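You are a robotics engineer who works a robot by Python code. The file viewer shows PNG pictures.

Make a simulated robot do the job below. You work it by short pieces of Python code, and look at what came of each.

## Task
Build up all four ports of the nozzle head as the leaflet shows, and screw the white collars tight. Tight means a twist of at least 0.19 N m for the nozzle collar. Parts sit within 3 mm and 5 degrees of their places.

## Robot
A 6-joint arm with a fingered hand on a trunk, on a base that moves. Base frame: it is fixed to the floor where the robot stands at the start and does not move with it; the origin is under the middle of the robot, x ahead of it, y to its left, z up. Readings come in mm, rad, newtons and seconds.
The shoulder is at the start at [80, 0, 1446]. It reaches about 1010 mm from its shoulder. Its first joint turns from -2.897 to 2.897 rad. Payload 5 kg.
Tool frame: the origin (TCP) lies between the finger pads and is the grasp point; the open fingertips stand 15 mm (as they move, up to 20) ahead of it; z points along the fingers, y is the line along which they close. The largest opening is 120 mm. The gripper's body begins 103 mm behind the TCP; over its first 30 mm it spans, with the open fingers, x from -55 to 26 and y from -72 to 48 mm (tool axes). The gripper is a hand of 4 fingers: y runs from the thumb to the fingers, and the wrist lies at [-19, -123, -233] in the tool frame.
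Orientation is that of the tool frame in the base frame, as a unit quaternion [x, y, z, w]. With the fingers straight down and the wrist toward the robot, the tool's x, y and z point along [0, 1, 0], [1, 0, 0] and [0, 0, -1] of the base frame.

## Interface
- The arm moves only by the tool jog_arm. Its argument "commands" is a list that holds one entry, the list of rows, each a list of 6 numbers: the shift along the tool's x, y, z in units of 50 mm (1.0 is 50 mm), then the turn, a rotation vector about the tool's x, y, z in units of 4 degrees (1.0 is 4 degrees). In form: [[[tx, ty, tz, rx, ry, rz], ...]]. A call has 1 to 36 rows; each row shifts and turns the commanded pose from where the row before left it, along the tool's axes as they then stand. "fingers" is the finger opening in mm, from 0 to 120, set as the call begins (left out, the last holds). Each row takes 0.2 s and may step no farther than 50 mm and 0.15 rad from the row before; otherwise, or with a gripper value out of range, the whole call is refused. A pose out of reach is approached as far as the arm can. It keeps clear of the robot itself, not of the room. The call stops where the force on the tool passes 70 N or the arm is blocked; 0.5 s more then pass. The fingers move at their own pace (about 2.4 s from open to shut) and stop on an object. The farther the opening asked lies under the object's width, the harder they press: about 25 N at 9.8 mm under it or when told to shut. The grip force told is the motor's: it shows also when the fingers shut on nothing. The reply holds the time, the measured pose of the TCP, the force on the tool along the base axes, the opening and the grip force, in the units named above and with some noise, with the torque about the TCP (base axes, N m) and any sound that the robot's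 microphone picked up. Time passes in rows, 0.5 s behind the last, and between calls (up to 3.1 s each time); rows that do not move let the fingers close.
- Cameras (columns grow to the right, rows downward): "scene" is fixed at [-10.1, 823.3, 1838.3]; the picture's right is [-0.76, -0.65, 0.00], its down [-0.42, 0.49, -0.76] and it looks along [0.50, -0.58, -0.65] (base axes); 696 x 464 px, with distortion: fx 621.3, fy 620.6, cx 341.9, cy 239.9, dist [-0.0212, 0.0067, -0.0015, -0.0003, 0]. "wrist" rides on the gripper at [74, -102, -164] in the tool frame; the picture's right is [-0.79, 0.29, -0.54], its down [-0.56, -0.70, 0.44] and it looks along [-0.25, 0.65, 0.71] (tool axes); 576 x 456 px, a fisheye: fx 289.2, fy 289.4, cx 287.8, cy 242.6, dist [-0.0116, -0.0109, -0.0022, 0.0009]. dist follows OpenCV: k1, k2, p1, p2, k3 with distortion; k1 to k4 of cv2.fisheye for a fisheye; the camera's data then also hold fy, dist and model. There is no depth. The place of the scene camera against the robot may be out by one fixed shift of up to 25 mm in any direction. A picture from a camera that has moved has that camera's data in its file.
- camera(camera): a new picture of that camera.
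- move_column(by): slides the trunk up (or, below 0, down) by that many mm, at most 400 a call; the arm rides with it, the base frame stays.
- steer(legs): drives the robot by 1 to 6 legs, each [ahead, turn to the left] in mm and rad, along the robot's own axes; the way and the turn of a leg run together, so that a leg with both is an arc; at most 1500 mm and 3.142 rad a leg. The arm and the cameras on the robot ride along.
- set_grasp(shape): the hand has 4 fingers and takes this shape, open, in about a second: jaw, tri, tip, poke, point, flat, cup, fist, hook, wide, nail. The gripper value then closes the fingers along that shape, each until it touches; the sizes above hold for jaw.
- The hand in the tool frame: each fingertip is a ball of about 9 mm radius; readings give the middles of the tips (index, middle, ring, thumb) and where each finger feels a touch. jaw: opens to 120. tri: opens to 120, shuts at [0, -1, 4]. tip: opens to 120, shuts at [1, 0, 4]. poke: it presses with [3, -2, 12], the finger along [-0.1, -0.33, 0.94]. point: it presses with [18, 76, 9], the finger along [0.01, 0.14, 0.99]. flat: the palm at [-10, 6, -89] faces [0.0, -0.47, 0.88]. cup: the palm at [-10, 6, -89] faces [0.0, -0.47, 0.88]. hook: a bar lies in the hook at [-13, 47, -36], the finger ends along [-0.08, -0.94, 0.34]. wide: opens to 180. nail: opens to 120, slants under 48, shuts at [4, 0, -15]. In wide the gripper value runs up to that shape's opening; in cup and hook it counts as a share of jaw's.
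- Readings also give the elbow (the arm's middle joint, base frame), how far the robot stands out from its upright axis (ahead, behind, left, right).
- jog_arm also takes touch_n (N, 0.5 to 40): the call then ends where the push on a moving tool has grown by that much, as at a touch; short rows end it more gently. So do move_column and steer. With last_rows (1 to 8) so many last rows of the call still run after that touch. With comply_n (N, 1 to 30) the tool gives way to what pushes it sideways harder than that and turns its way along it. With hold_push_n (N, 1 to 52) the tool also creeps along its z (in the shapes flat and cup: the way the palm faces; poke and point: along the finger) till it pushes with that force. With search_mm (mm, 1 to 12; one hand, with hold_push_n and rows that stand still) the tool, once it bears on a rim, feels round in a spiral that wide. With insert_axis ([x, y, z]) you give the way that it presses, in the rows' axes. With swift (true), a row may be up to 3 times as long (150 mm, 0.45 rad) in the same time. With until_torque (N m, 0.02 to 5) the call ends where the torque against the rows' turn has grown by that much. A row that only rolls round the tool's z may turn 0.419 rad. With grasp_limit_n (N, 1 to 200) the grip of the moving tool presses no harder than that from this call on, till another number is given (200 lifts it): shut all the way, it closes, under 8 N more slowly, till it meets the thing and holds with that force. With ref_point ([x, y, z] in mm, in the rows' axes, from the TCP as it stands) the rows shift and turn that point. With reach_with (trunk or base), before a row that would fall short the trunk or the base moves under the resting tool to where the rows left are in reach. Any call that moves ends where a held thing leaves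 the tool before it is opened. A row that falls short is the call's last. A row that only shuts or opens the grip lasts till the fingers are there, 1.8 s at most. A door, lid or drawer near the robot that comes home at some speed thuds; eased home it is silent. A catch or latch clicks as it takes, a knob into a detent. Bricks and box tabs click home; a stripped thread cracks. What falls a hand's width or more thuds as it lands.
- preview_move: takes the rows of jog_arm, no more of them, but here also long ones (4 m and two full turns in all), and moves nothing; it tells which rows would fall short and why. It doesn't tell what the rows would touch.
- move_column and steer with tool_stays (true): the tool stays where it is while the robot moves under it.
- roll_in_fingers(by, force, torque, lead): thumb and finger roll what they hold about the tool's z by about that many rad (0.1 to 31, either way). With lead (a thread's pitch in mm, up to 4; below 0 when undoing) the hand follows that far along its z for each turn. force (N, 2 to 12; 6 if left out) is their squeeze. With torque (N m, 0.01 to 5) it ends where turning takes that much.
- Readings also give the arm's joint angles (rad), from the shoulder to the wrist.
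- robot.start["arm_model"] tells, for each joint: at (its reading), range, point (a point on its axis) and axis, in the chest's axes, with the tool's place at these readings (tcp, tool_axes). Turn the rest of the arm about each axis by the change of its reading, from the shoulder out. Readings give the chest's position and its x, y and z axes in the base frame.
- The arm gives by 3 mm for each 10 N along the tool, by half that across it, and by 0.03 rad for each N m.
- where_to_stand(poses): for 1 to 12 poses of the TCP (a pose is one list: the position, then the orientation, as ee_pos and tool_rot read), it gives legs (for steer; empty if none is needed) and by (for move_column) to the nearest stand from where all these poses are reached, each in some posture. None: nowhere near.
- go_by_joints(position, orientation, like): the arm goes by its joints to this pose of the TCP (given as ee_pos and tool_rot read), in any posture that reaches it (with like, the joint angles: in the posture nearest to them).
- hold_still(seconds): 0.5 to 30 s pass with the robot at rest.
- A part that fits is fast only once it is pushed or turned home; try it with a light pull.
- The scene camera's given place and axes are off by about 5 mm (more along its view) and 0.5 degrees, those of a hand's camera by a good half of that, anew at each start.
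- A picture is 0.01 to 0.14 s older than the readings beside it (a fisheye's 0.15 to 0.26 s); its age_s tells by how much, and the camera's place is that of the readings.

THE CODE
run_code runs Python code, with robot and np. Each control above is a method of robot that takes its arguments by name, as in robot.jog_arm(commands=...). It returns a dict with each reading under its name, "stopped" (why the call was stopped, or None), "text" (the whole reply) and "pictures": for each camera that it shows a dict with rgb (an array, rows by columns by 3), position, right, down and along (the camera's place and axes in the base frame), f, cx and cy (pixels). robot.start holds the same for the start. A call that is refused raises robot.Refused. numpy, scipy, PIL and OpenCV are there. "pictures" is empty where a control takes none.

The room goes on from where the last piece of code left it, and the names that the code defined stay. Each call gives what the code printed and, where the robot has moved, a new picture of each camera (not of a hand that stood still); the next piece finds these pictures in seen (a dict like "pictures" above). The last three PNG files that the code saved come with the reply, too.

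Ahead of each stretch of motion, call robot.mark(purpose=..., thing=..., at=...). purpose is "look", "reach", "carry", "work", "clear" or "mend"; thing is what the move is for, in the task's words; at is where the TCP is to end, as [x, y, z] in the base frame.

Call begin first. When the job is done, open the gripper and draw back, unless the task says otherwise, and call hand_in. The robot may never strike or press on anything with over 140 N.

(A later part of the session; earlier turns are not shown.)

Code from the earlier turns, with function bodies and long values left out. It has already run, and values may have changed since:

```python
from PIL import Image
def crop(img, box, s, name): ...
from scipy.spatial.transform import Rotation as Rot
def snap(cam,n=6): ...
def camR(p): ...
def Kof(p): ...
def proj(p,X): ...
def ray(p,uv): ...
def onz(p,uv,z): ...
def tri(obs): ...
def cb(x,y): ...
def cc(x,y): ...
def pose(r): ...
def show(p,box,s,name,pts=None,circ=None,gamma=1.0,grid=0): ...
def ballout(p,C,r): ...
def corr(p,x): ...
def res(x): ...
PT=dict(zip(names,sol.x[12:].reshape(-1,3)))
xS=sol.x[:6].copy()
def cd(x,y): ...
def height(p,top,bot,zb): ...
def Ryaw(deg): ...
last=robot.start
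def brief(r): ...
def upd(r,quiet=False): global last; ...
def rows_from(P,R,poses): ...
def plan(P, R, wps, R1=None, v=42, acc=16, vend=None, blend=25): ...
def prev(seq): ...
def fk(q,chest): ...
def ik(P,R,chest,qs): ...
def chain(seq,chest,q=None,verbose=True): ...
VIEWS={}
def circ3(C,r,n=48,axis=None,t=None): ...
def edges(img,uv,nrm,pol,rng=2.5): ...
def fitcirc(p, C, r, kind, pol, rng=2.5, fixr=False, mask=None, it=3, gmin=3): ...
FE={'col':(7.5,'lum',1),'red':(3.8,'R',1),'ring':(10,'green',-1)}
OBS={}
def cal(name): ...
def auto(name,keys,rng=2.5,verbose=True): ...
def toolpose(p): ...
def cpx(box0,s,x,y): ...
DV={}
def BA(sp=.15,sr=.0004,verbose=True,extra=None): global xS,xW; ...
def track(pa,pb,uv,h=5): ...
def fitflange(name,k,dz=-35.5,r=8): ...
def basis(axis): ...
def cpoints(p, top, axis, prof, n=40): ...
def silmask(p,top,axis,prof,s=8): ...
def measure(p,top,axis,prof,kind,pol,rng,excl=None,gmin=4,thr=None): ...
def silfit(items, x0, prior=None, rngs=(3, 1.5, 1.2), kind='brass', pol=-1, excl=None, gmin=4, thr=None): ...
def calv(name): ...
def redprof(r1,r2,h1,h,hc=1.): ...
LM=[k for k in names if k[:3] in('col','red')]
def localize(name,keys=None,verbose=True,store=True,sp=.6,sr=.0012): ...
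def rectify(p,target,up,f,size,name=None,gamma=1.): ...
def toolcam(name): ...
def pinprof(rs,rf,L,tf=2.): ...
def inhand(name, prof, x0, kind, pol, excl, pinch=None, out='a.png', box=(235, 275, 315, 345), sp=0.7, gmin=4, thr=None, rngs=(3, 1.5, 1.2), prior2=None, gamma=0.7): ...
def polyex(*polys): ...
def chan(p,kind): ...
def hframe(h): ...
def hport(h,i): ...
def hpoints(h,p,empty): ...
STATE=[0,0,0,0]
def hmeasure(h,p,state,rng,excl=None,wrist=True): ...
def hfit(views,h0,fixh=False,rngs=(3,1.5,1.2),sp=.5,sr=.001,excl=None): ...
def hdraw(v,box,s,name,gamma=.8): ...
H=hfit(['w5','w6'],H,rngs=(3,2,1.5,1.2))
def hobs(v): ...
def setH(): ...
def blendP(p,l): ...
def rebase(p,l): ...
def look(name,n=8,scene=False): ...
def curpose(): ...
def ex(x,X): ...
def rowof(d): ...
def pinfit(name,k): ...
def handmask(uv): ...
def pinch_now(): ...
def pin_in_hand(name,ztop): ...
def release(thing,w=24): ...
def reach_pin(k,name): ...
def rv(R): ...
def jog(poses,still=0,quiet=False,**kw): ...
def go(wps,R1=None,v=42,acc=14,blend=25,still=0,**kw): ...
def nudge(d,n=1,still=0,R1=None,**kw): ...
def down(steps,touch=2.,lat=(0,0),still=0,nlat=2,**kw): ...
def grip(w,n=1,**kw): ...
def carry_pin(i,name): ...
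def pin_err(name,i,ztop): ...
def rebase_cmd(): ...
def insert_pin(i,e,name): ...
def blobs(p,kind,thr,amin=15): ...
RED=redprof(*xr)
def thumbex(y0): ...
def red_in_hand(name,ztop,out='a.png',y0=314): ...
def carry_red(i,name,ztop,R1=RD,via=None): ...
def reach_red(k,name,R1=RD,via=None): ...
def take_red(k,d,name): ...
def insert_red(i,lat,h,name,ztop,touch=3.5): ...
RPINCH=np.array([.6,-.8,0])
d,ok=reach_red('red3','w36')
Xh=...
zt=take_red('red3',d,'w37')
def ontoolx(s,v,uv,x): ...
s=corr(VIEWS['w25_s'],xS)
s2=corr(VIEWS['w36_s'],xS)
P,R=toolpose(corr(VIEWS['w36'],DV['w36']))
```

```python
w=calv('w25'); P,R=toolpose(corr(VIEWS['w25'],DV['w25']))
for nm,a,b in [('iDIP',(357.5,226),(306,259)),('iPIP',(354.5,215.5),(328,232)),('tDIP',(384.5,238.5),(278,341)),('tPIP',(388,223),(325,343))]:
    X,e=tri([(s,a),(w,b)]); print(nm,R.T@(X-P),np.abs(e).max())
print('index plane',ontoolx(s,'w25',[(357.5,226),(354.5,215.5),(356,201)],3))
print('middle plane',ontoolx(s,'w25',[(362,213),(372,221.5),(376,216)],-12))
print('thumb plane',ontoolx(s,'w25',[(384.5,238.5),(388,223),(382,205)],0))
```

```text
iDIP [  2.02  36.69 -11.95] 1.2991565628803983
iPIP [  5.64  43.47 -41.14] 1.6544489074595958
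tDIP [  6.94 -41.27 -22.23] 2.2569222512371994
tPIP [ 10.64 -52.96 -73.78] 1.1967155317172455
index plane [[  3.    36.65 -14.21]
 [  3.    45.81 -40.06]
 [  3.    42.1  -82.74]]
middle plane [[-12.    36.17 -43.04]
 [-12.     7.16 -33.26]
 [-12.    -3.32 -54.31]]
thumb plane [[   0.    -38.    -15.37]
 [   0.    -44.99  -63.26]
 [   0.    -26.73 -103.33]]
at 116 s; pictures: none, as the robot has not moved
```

```python
def handpts(wd,shape='tip'):
    a=wd/2+9.5
    ch=[[((1,a,4.5),9),((2,a+8,-14),10),((5,a*.6+27,-41),11),((8,42,-83),12)],
        [((-12,42,-83),12),((-12,36,-43),11),((-12,7,-33),10),((-12,-4,-55),9)],
        [((-34,40,-86),12),((-33,33,-52),11),((-33,3,-43),10),((-33,-8,-66),9)],
        [((0,-a,3.5),9.5),((1,-a-10,-17),11),((3,-a*.6-29,-63),14),((3,-27,-103),16)]]
    X=[];r=[]
    for c in ch:
        for (p,ra),(q,rb) in zip(c[:-1],c[1:]):
            for t in np.linspace(0,1,8): X.append(np.array(p)*(1-t)+np.array(q)*t); r.append(ra*(1-t)+rb*t)
    return np.array(X),np.array(r)
GONE={'red1','red2','red2b','red3','pin1','pin2','pin3','pin4'}
def obstacles(skip=()):
    O={}
    for k,X in PT.items():
        if k in GONE or k in skip: continue
        if k.startswith('col'): O[k]=(X,18.8)
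        if k.startswith('red'): O[k]=(X,12.3)
        if k.startswith('noz'): O[k]=(X,6.5); O[k+'f']=(np.r_[X[:2],885],11.5)
    return O
def clearance(P,R,wd,skip=(),hp=None):
    X,r=(hp or handpts)(wd); X=P+X@R.T; out={}
    for k,(C,ro) in obstacles(skip).items():
        dr=np.hypot(X[:,0]-C[0],X[:,1]-C[1])-ro; dz=X[:,2]-C[2]
        out[k]=(np.where((dr<0)&(dz<0),np.maximum(dr,dz),np.hypot(np.maximum(dr,0),np.maximum(dz,0)))-r).min()
    k=min(out,key=out.get); return k,round(out[k],1)
for yaw in [-75,-60,-50,-40,0,20,30,40,50,60,70]:
    R1=Ryaw(yaw); tg=PT['red4']-R1@(RPINCH+[0,0,-1.5]); q=chain([((700,-100,990),Ryaw(yaw/2)),(tg,R1)],np.array(last['chest position']),verbose=False)[-1]
    print(yaw,clearance(tg,R1,38,['red4']),q,np.linalg.norm(fk(q,np.array(last['chest position']))[0]-tg).round(1))
```

```text
-75 ('noz4f', np.float64(22.9)) [ 0.2   0.81  0.    0.71 -0.6  -1.26  1.22] 0.0
-60 ('noz4', np.float64(12.7)) [ 0.23  0.71  0.    0.9  -0.49 -1.18  0.9 ] 0.0
-50 ('noz4', np.float64(5.3)) [ 0.26  0.67  0.    0.98 -0.39 -1.12  0.69] 0.0
-40 ('noz4', np.float64(-2.1)) [ 0.29  0.64  0.    1.02 -0.27 -1.08  0.46] 0.0
0 ('noz4', np.float64(0.6)) [ 0.43  0.69  0.    0.93  0.29 -1.04 -0.5 ] 0.0
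20 ('noz4', np.float64(3.7)) [ 0.48  0.83  0.    0.68  0.52 -1.09 -0.97] 0.0
30 ('noz4', np.float64(6.7)) [ 0.49  0.97  0.    0.39  0.62 -1.07 -1.24] 0.0
40 ('noz4', np.float64(5.5)) [ 0.5   1.06  0.    0.21  0.68 -1.08 -1.46] 9.8
50 ('noz4', np.float64(4.7)) [ 0.5   1.07  0.    0.21  0.68 -1.16 -1.61] 21.5
60 ('noz4', np.float64(3.9)) [ 0.5   1.07  0.    0.21  0.67 -1.24 -1.74] 32.9
70 ('noz4', np.float64(3.7)) [ 0.49  1.08  0.    0.21  0.64 -1.31 -1.87] 43.8
at 116 s; pictures: none, as the robot has not moved
```

```python
release('red piece',w=38); STATE[1]=2
R1=Ryaw(-62)
def plan(P,R,wps,R1=None,v=42,acc=16,vend=None,blend=25):
    # as before, but the turn is done between the first lift and the last descent
    pts=[np.array(P,float)]+[np.array(w,float) for w in wps]
    path=[pts[0]]
    for i in range(1,len(pts)-1):
        a,b,c=pts[i-1],pts[i],pts[i+1]; la,lc=np.linalg.norm(b-a),np.linalg.norm(c-b); d=min(blend,la*(.45 if i>1 else .6),lc*(.45 if i<len(pts)-2 else .6))
        p0=b+(a-b)/max(la,1e-6)*d; p2=b+(c-b)/max(lc,1e-6)*d
        for t in np.linspace(0,1,10): path.append((1-t)**2*p0+2*t*(1-t)*b+t*t*p2)
    path.append(pts[-1]); path=np.array(path)
    s=np.r_[0,np.cumsum(np.linalg.norm(np.diff(path,axis=0),axis=1))]; L=s[-1]
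    R1=R if R1 is None else R1; rv_=Rot.from_matrix(R1@R.T).as_rotvec(); ang=np.linalg.norm(rv_)
    s0,s1=(s[5],s[-6]) if len(pts)>=4 else (0,L)
    for n in range(1,37):
        k=np.arange(n); w=np.minimum(np.minimum((k+.7)*acc,(n-k-.3)*acc),v)
        u=np.cumsum(w)/w.sum(); f=np.clip((u*L-s0)/max(s1-s0,1e-6),0,1); f=.5*f+.5*(3*f*f-2*f**3)
        if w.sum()>=L and np.diff(np.r_[0,f]).max()*ang<=.14: break
    return [(np.array([np.interp(t*L,s,path[:,j]) for j in range(3)]),Rot.from_rotvec(rv_*g).as_matrix()@R) for t,g in zip(u,f)]
d,ok=reach_red('red4','w40',R1); print(d,ok)
```

```text
t=117.3 P=[576.3 269.1 937.2] rot=[-0.08 -0.08  0.32] F=[0.5, 0.3, -0.5] M=[0.01, 0.0, -0.03] w=37.7 g=0.0 stop=None
    mean force: [-0.16, 0.08, 0.12] | fingertips: [[2.1, 27.7, 5.0], [-11.6, -5.1, -56.4], [-32.7, -7.9, -65.4], [-0.2, -29.0, 3.0]] | joints allow a turn about the tool's z of: [1.222, -2.443]
    pose [575.89 267.8  937.2 ] [-0.03 -0.01  0.19] minus cmd [-0.65 -0.28 -0.85]
t=121.7 P=[ 777.  -246.8  922.4] rot=[ -0.43   0.09 -61.98] F=[0.6, -0.2, -0.1] M=[0.0, 0.02, 0.04] w=37.8 g=0.1 stop=None
    mean force: [-0.04, 0.06, -0.58] | fingertips: [[2.1, 27.7, 5.0], [-11.3, -4.5, -55.4], [-32.7, -7.9, -65.4], [-0.2, -29.0, 3.0]] | joints allow a turn about the tool's z of: [0.349, -1.571]
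    pose [ 777.56 -246.49  923.08] [ -0.46   0.02 -62.06] minus cmd [ 0.25 -3.28 -0.32]
w40 loc [ 777.02 -246.15  923.07] [ -0.46   0.07 -62.1 ] n 1 rms 0.03
{'C': array([ 776.63, -242.9 ,  905.11]), 'r': np.float64(4.985726337284263), 'uv': array([272.11, 312.08]), 'rms': np.float64(0.14791816881180947), 'n': 48}
red in tool [ 1.31 -3.1  17.95]
[ -0.54   2.26 -19.47] True
at 122 s; pictures: scene, wrist, b.png, a.png
```

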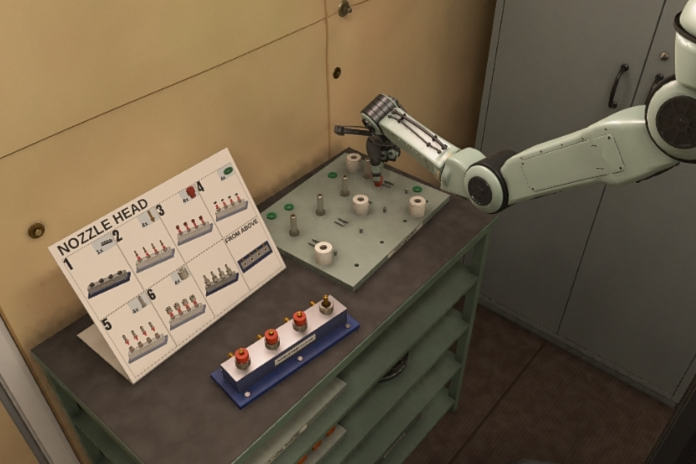

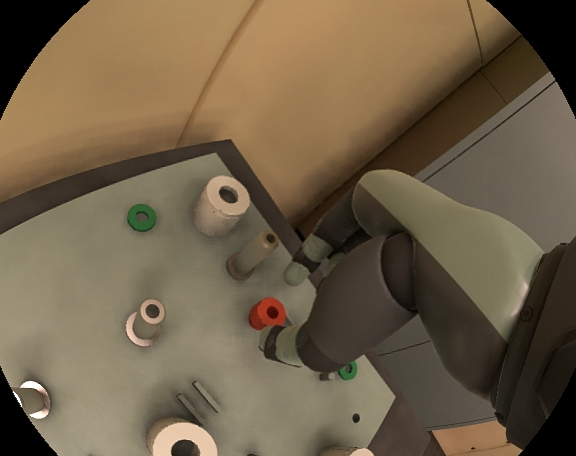

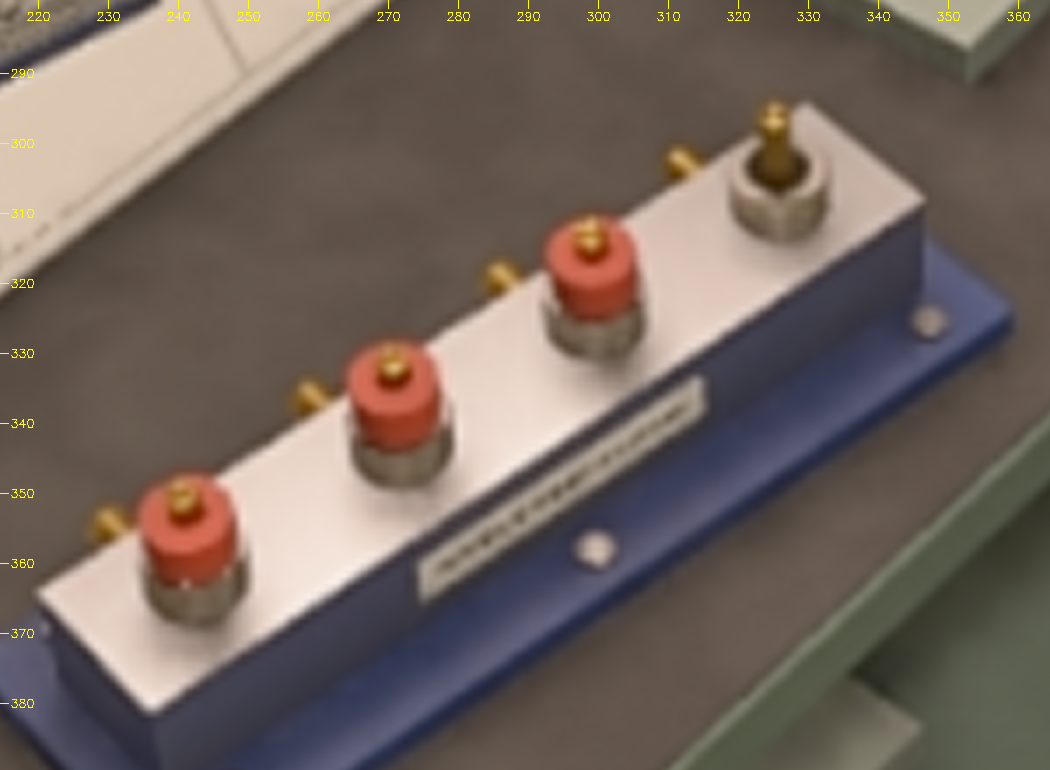

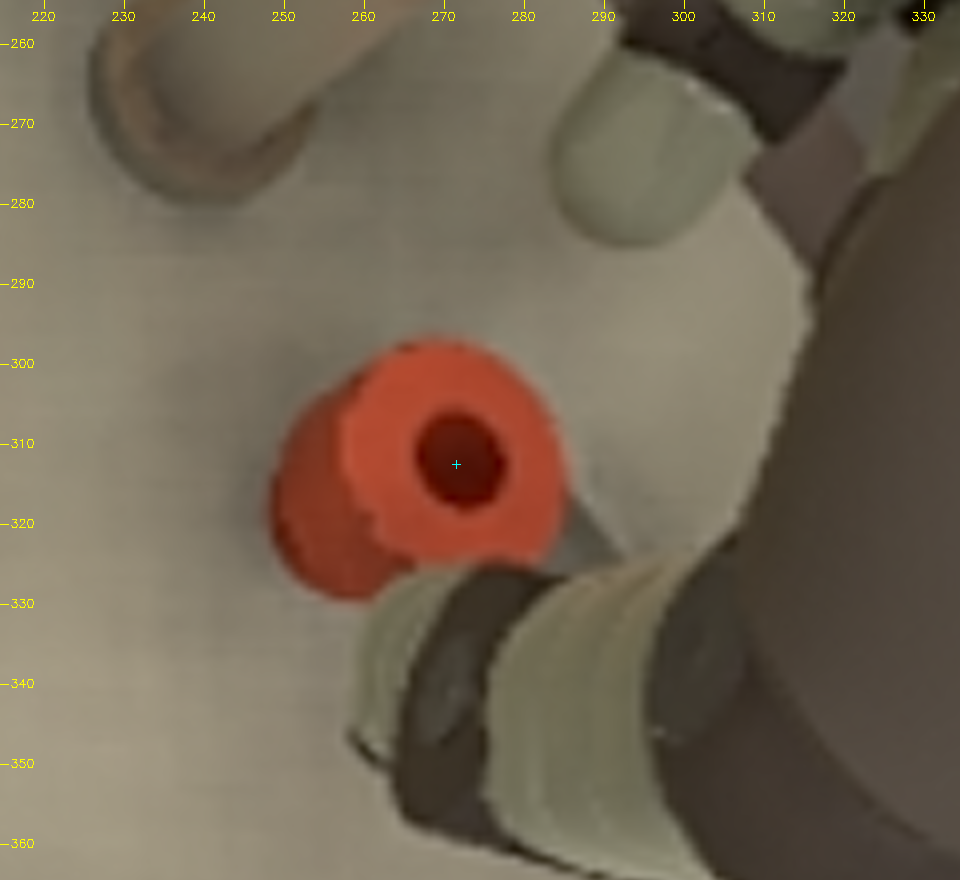

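```python
zt=take_red('red4',d,'w41'); GONE.add('red4')
e,x,bot,dd=carry_red(0,'w42',zt)
```

```text
t=123.0 P=[ 774.8 -241.5  904.1] rot=[ -0.43   0.09 -61.98] F=[0.3, 0.5, 0.0] M=[-0.02, -0.04, 0.0] w=37.8 g=0.2 stop=None
    mean force: [0.18, 0.48, -0.45] | fingertips: [[2.1, 27.7, 5.0], [-11.3, -4.5, -55.4], [-32.7, -7.9, -65.4], [-0.2, -29.0, 3.0]] | joints allow a turn about the tool's z of: [0.349, -1.571]
    pose [ 775.42 -241.3   904.84] [ -0.4    0.31 -62.07] minus cmd [-2.06  2.93  1.32]
w41 loc [ 775.   -241.49  904.28] [ -0.42   0.35 -62.05] n 2 rms 0.04
red in tool [ 0.74  1.57 -0.83] 0.1523185024523983
t=124.7 P=[ 776.2 -243.3  904.1] rot=[ -0.43   0.09 -61.98] F=[0.4, 0.2, 0.9] M=[0.02, -0.04, -0.07] w=18.1 g=6.1 stop=None
    mean force: [0.09, 0.01, 0.24] | fingertips: [[1.6, 17.3, 4.5], [-10.5, -4.4, -63.9], [-32.6, -7.6, -73.2], [-0.1, -21.4, 2.8]] | touch: [[1.0, 10.1, 4.7], -, -, [0.6, -12.4, 2.6]] | joints allow a turn about the tool's z of: [0.349, -1.571]
    pose [ 776.3  -242.88  904.38] [ -0.39   0.   -62.04] minus cmd [-2.28  3.18  1.64]
w41g loc [ 775.93 -242.7   904.07] [ -0.43   0.11 -61.95] n 2 rms 0.04
pinch [ 0.78 -1.6   3.65] hole [ 0.24 -2.07 -1.04] r 5.04 rms 0.14
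w41g top [ 0.25 -2.05 -0.96] bottom [ 0.18 -2.11 23.43] lean deg [-0.16 -0.13] rms 0.33 n 46
t=128.8 P=[568.2 199.6 979.1] rot=[ 0.49 -0.32 -0.32] F=[-0.5, 0.1, 0.2] M=[0.02, 0.0, 0.01] w=18.1 g=5.8 stop=None
    mean force: [0.05, 0.14, -0.36] | fingertips: [[1.6, 17.3, 4.5], [-11.2, -3.4, -69.1], [-33.2, -5.3, -77.6], [-0.1, -21.4, 2.8]] | touch: [[1.0, 10.1, 4.8], -, -, [1.4, -12.9, 3.4]] | joints allow a turn about the tool's z of: [0.873, -1.92]
    pose [567.47 200.03 980.22] [ 0.43 -0.26 -0.26] minus cmd [-1.26 -1.72  0.86]
w42 pose [567.   200.29 979.82] [ 0.46 -0.22 -0.26] d [-0.41  0.3  -0.07] n 176 med 0.10
pinch [ 0.97 -1.72  3.88] hole [ 0.59 -1.75 -1.04] r 5.13 rms 0.15
w42 top [ 0.62 -1.74 -1.04] bottom [ 0.99 -2.62 23.33] lean deg [ 0.88 -2.05] rms 0.30 n 45
bottom - stem top [-1.55 -1.07  8.28] lean in base [-1.82  1.34]
at 129 s; pictures: scene, wrist, b.png, a.png, c.png
```

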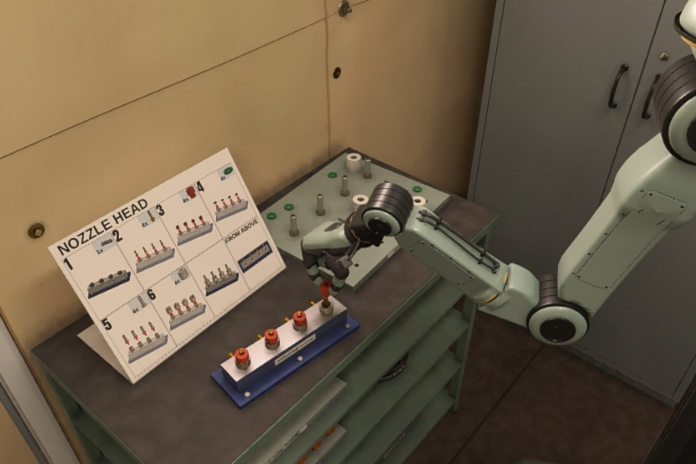

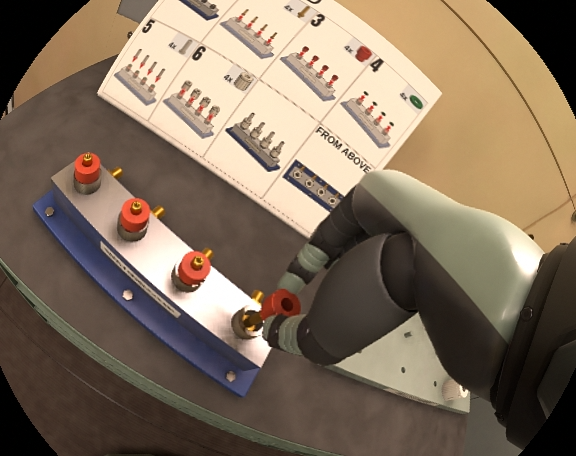

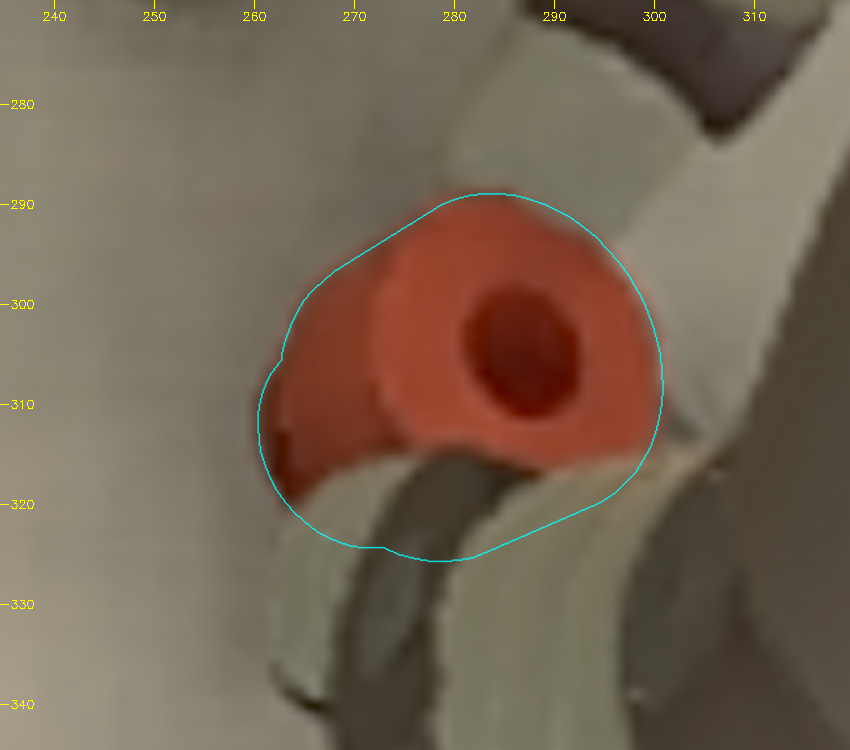

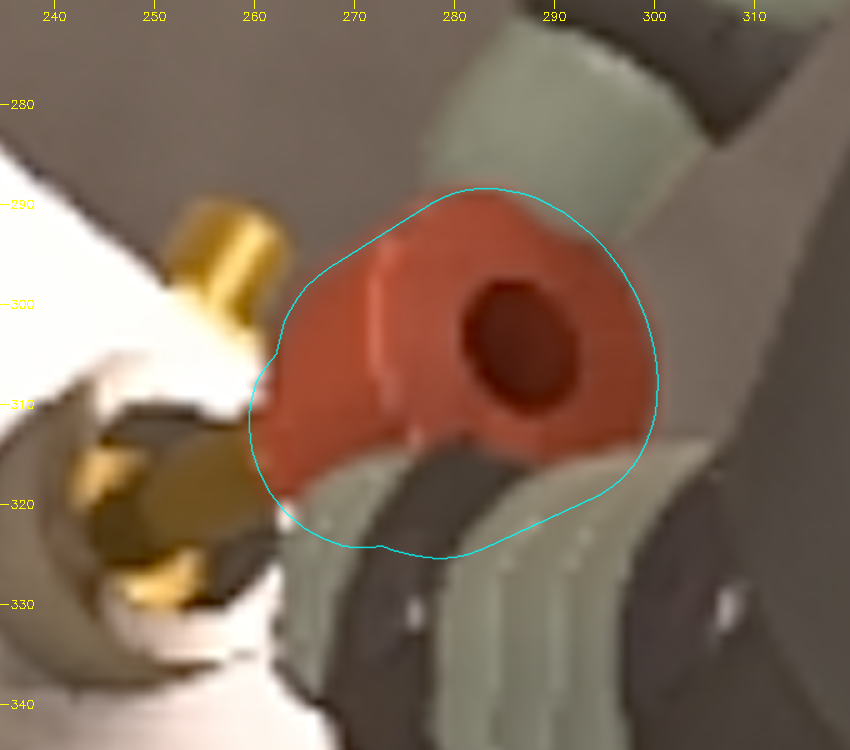

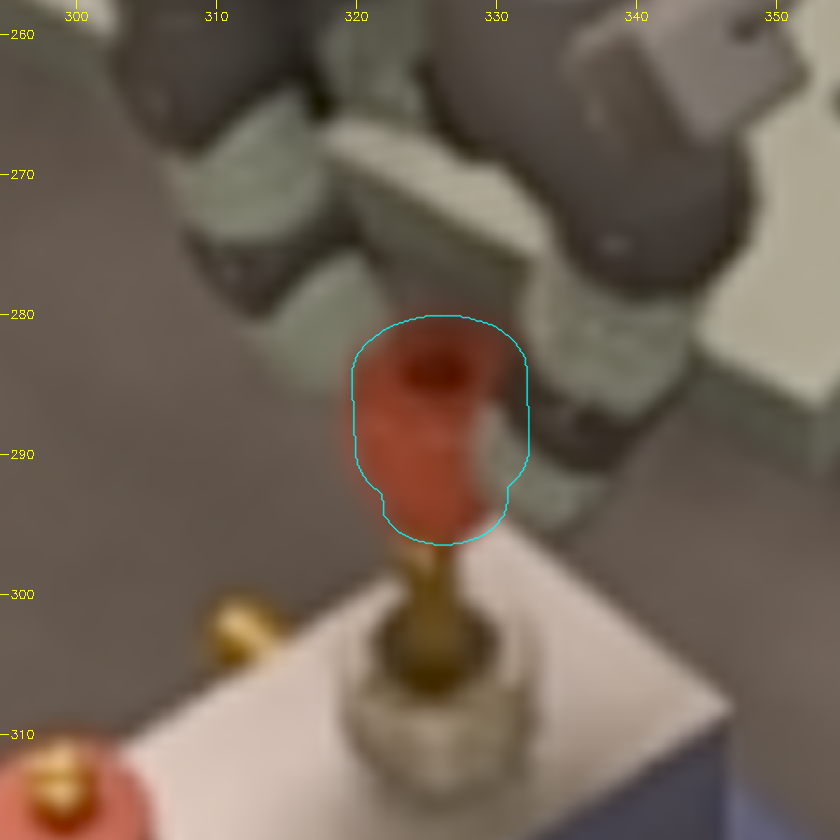

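```python
top=insert_red(0,(1.4,.5),8.3,'w43',zt)
```

```text
t=132.3 P=[569.5 201.7 950.4] rot=[ 0.49 -0.32 -0.32] F=[-1.0, 0.5, 0.6] M=[0.02, 0.0, -0.01] w=17.9 g=5.8 stop=stopped in row 15: the force on the tool changed by as much as was asked; the commanded pose now lies on the row's line, as far along as the tool got
    fingertips: [[1.7, 15.5, 4.7], [-11.2, -3.4, -69.1], [-33.2, -5.3, -77.6], [0.4, -21.9, 2.8]] | touch: [[0.7, 8.7, 5.5], -, -, [1.4, -14.2, 3.1]] | joints allow a turn about the tool's z of: [1.047, -1.92] | stopped in row 15: the force on the tool changed by as much as was asked; the commanded pose now lies on the row's line, as far along as the tool got
    pose [569.51 202.   952.  ] [ 0.39 -0.2  -0.31] minus cmd [0.19 1.47 0.2 ]
w43 pose [569.64 202.21 951.81] [ 0.41 -0.21 -0.33] d [-0.19 -0.1   0.16] n 168 med 0.14
TCP - rim [ 3.61 -0.33 25.11] top over rim 26.152240693162298
at 132 s; pictures: scene, wrist, a.png
```

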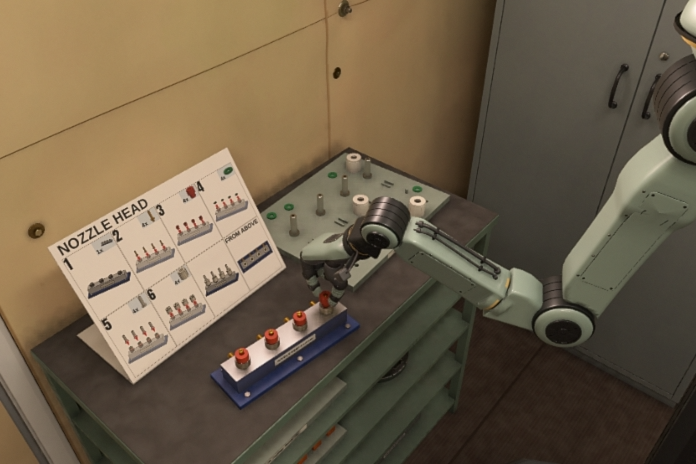

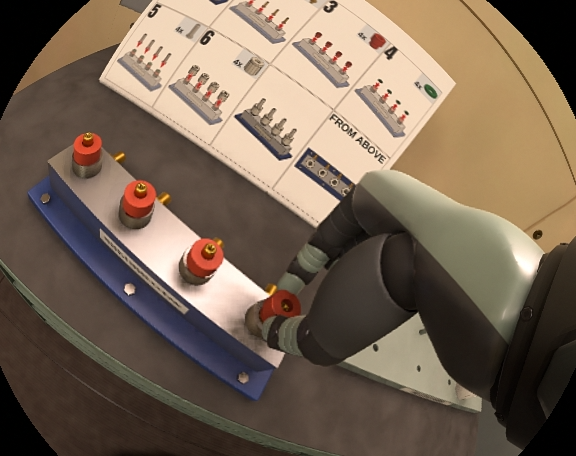

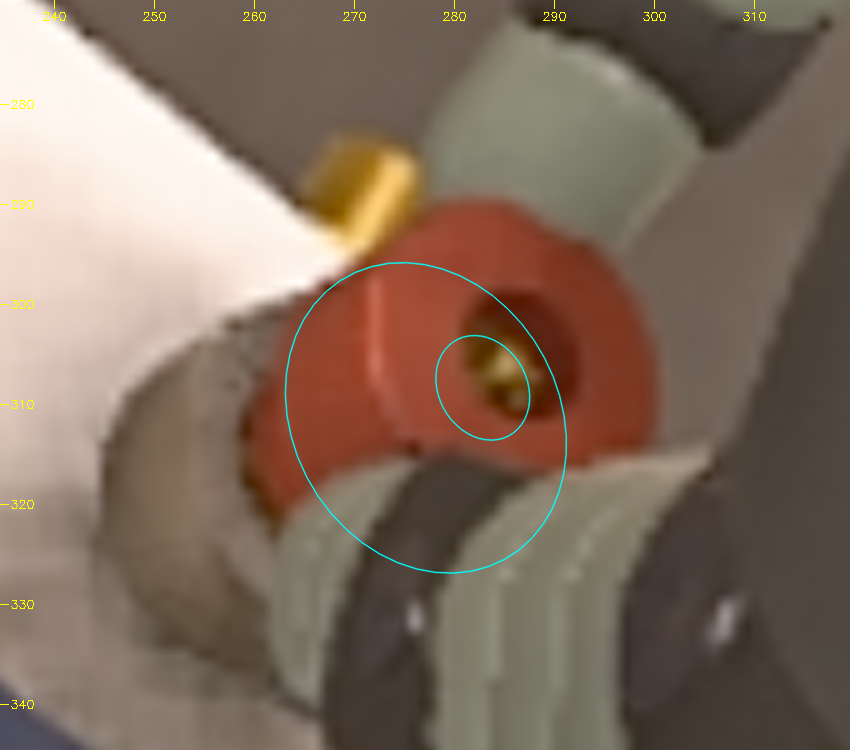

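```python
c=toolcam('w43'); pc=pinch_now(); print(pc)
r=inhand('w43',RED,np.array([.5,-2.7,-1.,0,-.03]),'red',-1,thumbex(316),pinch=pc,sp=1.,thr=15,box=(235,270,320,345),rngs=(2.5,1.5,1.2),
   prior2=lambda x:list((proj(c,x[:3])[0]-[286.6,305.0])/.3)+[(x[2]+1.)/.7])
P,R=toolpose(corr(VIEWS['w43'],DV['w43'])); print('top',P+R@r[0][:3]-hport(H,0),'bottom',P+R@r[1]-hport(H,0))
s=corr(snap('scene',8),xS); u=proj(s,hport(H,0))[0]
show(s,(u[0]-25,u[1]-30,u[0]+25,u[1]+15),16,'c.png',grid=10,gamma=.7,circ=[silmask(s,P+R@r[0][:3],-R@r[2],RED)[1]])
```

```text
[ 1.05 -2.97  4.03]
w43 top [ 0.31 -2.62 -1.02] bottom [ 0.28 -3.36 23.36] lean deg [-0.06 -1.73] rms 0.42 n 41
top [ 0.99 -0.02 26.12] bottom [0.34 0.14 1.74]
at 132 s; pictures: a.png, c.png
```

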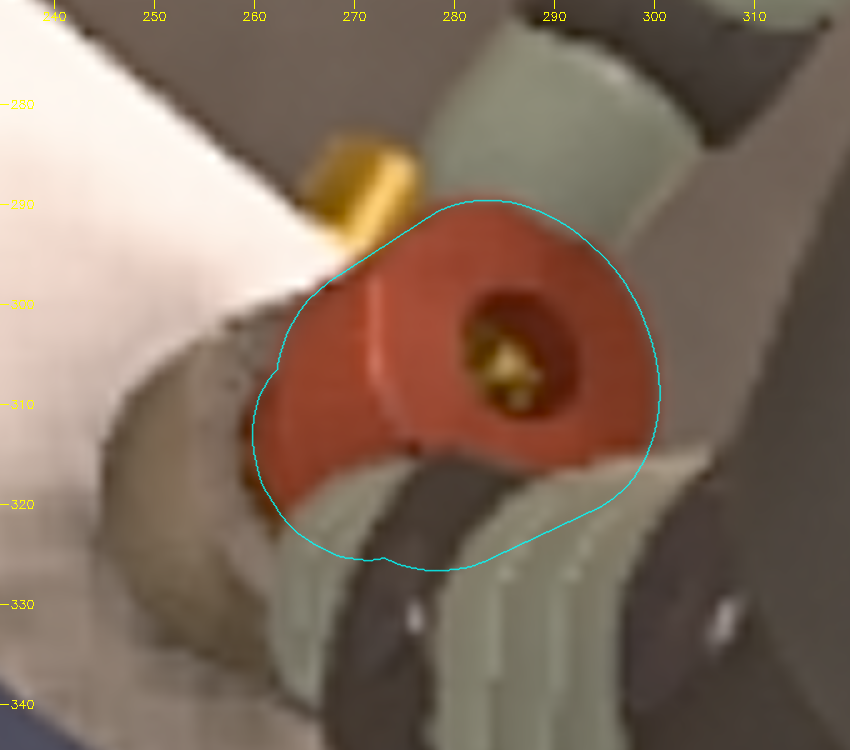

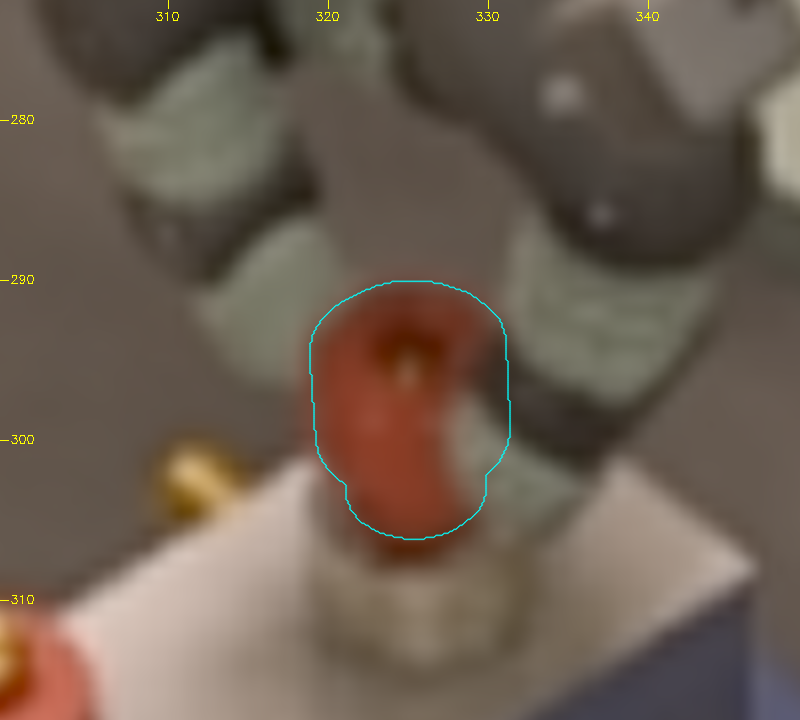

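```python
rebase_cmd(); down([0.3,.7]+[1.5]*10,touch=4,lat=(-1.5,-.2))
look('w44'); hfit(['w44'],H,fixh=True,sp=.35); c=calv('w44')
P,R=toolpose(corr(VIEWS['w44'],DV['w44'])); print('TCP - rim',P-hport(H,0))
show(c,(235,270,320,345),10,'a.png',grid=10,gamma=.7,circ=[proj(c,circ3(hport(H,0)+[0,0,13.8],12.2)),proj(c,circ3(hport(H,0)+[0,0,21.5],4))])
```

```text
t=133.9 P=[569.8 201.7 949.1] rot=[ 0.49 -0.32 -0.32] F=[0.2, -0.1, -0.4] M=[0.01, 0.01, -0.03] w=17.9 g=6.1 stop=stopped in row 5: the force on the tool changed by as much as was asked; the commanded pose now lies on the row's line, as far along as the tool got
    fingertips: [[1.7, 15.5, 4.7], [-11.2, -3.4, -69.1], [-33.2, -5.3, -77.6], [0.4, -21.9, 2.8]] | touch: [[1.3, 8.9, 5.3], -, -, [0.6, -14.6, 4.2]] | joints allow a turn about the tool's z of: [1.047, -1.92] | stopped in row 5: the force on the tool changed by as much as was asked; the commanded pose now lies on the row's line, as far along as the tool got
    pose [569.04 201.91 949.92] [ 0.4  -0.19 -0.38] minus cmd [0.58 0.11 0.2 ]
w44 pose [569.15 201.86 950.06] [ 0.39 -0.2  -0.35] d [ 0.11 -0.03 -0.03] n 165 med 0.12
TCP - rim [ 3.12 -0.68 23.35]
at 134 s; pictures: scene, wrist, a.png
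```

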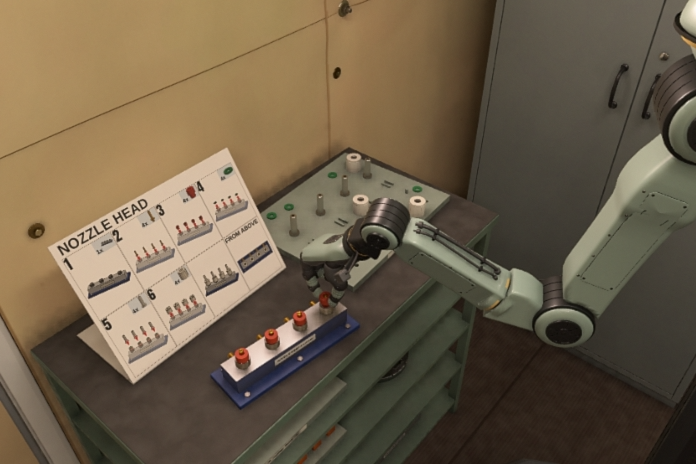

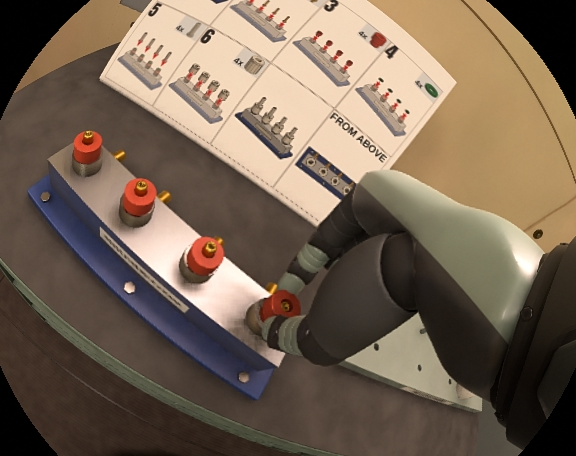

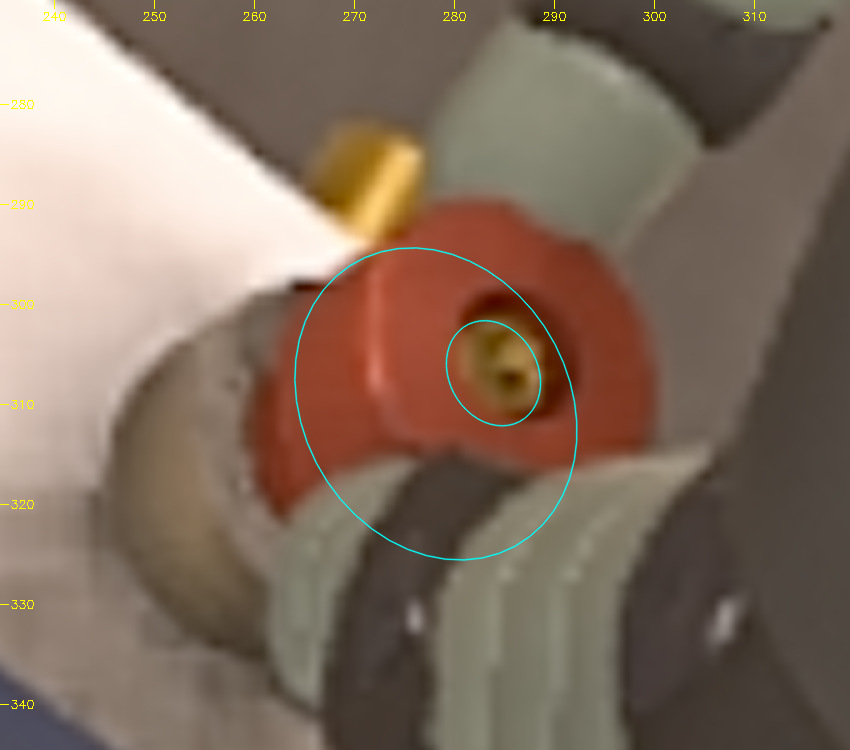

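```python
c=calv('w44'); C=hport(H,0)
a=show(c,(240,285,300,340),14,None,grid=10,gamma=.6); b=show(c,(240,285,300,340),14,None,grid=10,gamma=.6,circ=[proj(c,circ3(C,9.66)),proj(c,circ3(C,14.2))])
Image.fromarray(np.hstack([a,b])).save('a.png')
c2=calv('w29'); C2=hport(H,3)
a=show(c2,(240,285,300,340),14,None,grid=10,gamma=.6); b=show(c2,(240,285,300,340),14,None,grid=10,gamma=.6,circ=[proj(c2,circ3(C2,9.66)),proj(c2,circ3(C2,14.2))])
Image.fromarray(np.hstack([a,b])).save('b.png')
s=corr(snap('scene',16),xS); u=proj(s,C)[0]
a=show(s,(u[0]-15,u[1]-20,u[0]+15,u[1]+12),24,None,gamma=.7); b=show(s,(u[0]-15,u[1]-20,u[0]+15,u[1]+12),24,None,gamma=.7,circ=[proj(s,circ3(C,9.66)),proj(s,circ3(C,14.2)),proj(s,circ3(C+[0,0,24.4],12.2))])
Image.fromarray(np.hstack([a,b])).save('c.png')
```

```text
at 134 s; pictures: a.png, b.png, c.png
```

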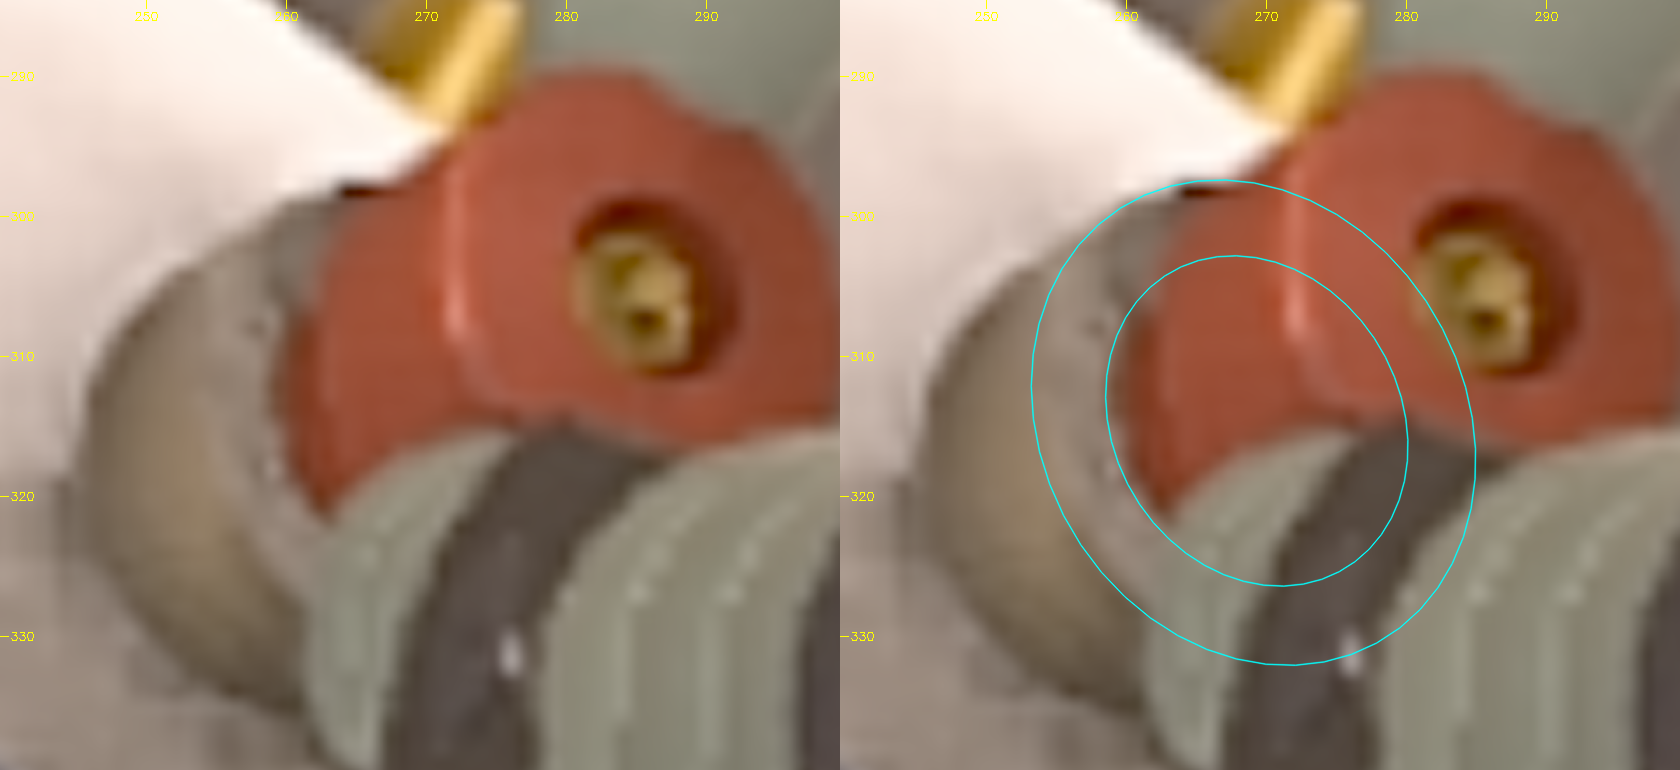

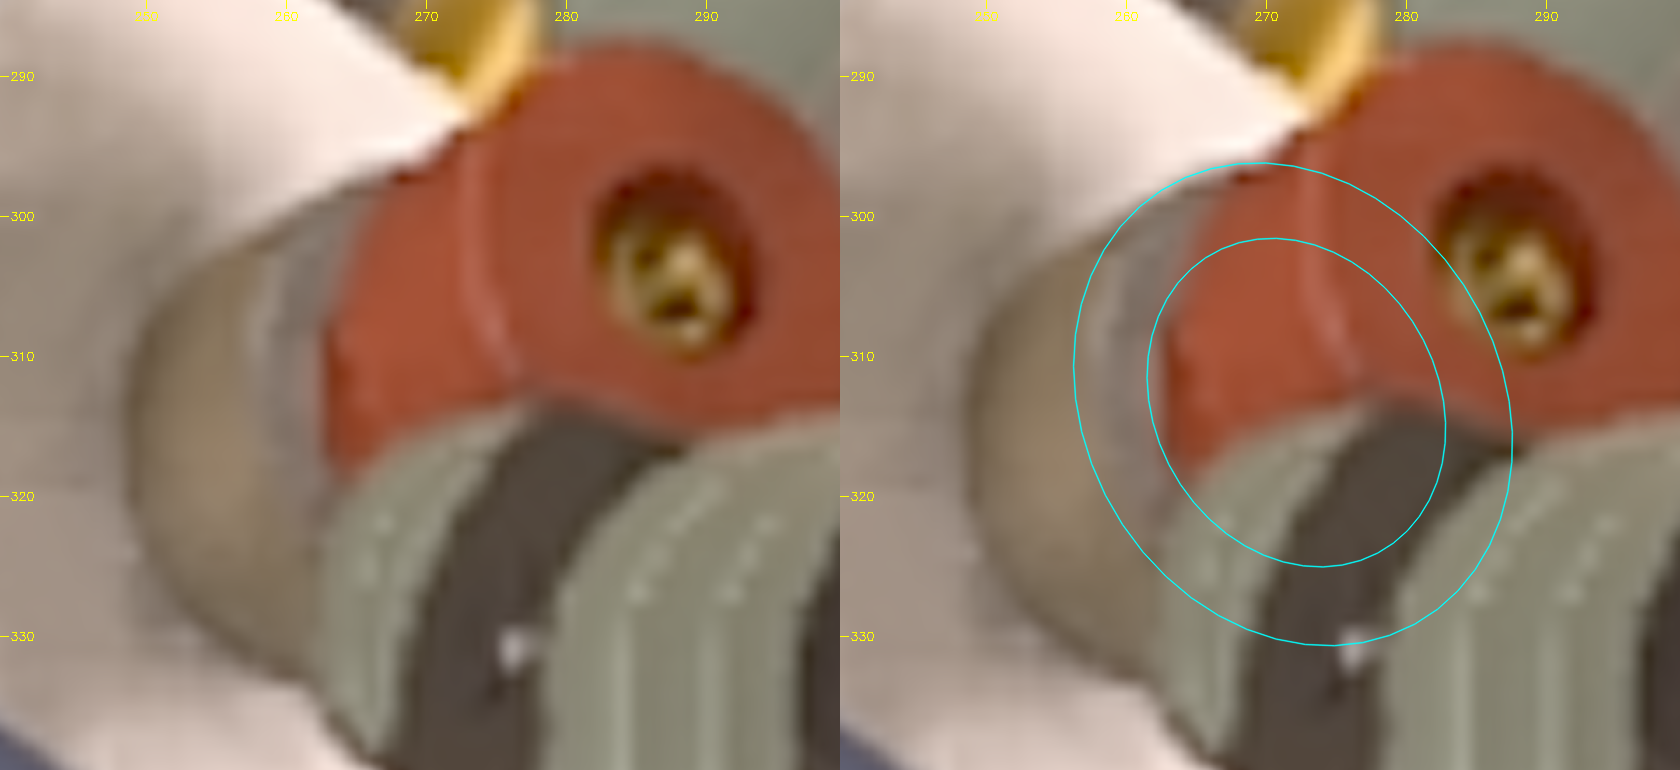

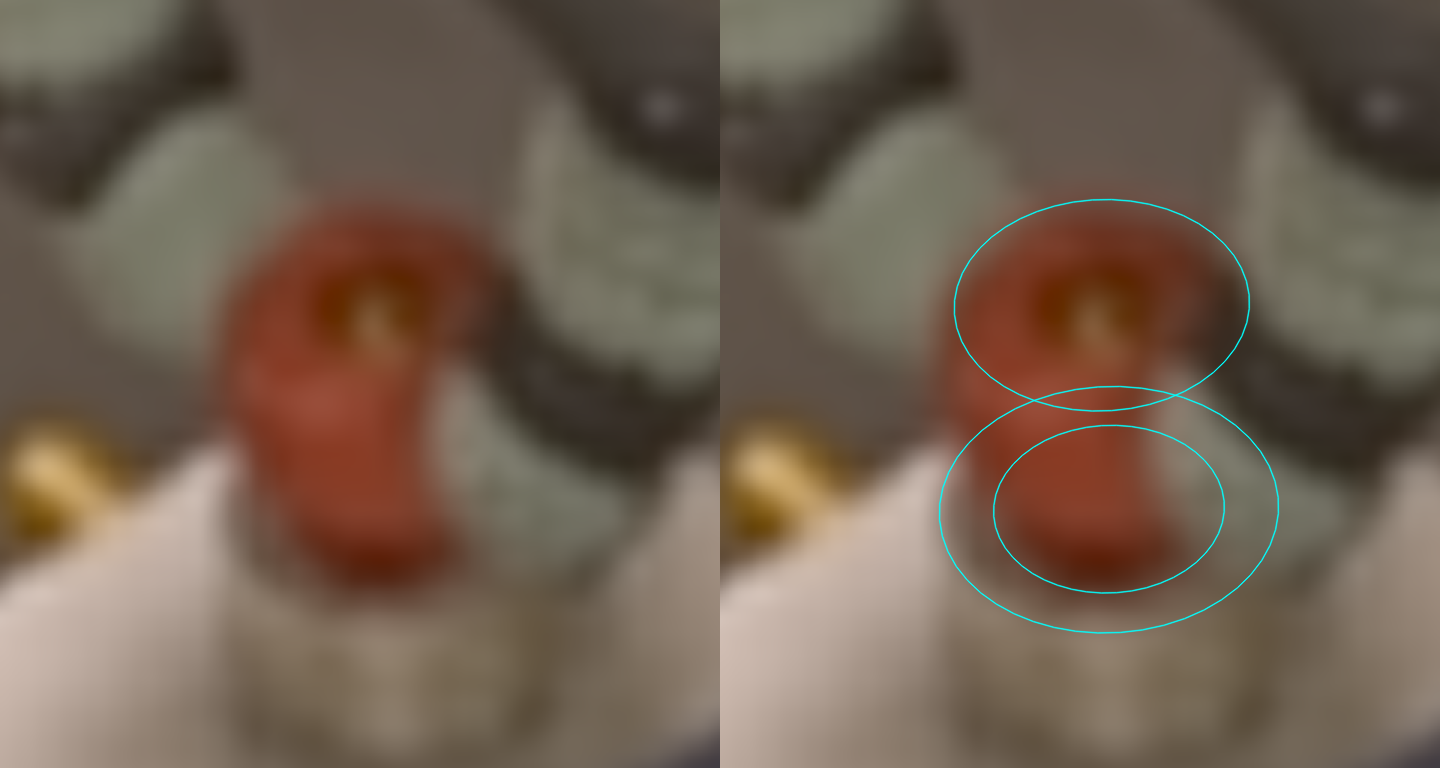

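```python
robot.mark(purpose='work',thing='red piece',at=[568,202,939])
jog([],still=4,hold_push_n=6,search_mm=2,grasp_limit_n=8)
look('w45'); hfit(['w45'],H,fixh=True,sp=.35); c=calv('w45')
P,R=toolpose(corr(VIEWS['w45'],DV['w45'])); print('TCP - rim',P-hport(H,0))
show(c,(235,270,320,345),10,'a.png',grid=10,gamma=.7,circ=[proj(c,circ3(hport(H,0)+[0,0,13.8],12.2)),proj(c,circ3(hport(H,0)+[0,0,21.5],4))])
```

```text
t=151.8 P=[569.4 202.  936.7] rot=[ 0.32 -0.16 -0.32] F=[-2.3, -2.3, 5.7] M=[0.05, 0.04, 0.01] w=16.8 g=7.9 stop=None
    mean force: [-0.87, -0.34, 3.83] | fingertips: [[2.6, 14.9, 4.4], [-11.2, -3.4, -69.1], [-33.2, -5.3, -77.6], [0.4, -21.9, 2.8]] | touch: [[0.9, 8.5, 5.3], -, -, [1.2, -14.7, 2.4]] | joints allow a turn about the tool's z of: [1.222, -2.094] | the tool went since the first touch: [0.5, 0.2, -1.6]
    pose [568.67 202.78 937.68] [ 0.19 -0.11 -0.32] minus cmd [-0.9  0.   0.2]
w45 pose [569.46 202.62 938.25] [ 0.19 -0.15 -0.33] d [ 0.59 -0.66  0.13] n 161 med 0.13
TCP - rim [ 3.43  0.08 11.54]
at 152 s; pictures: scene, wrist, a.png
```

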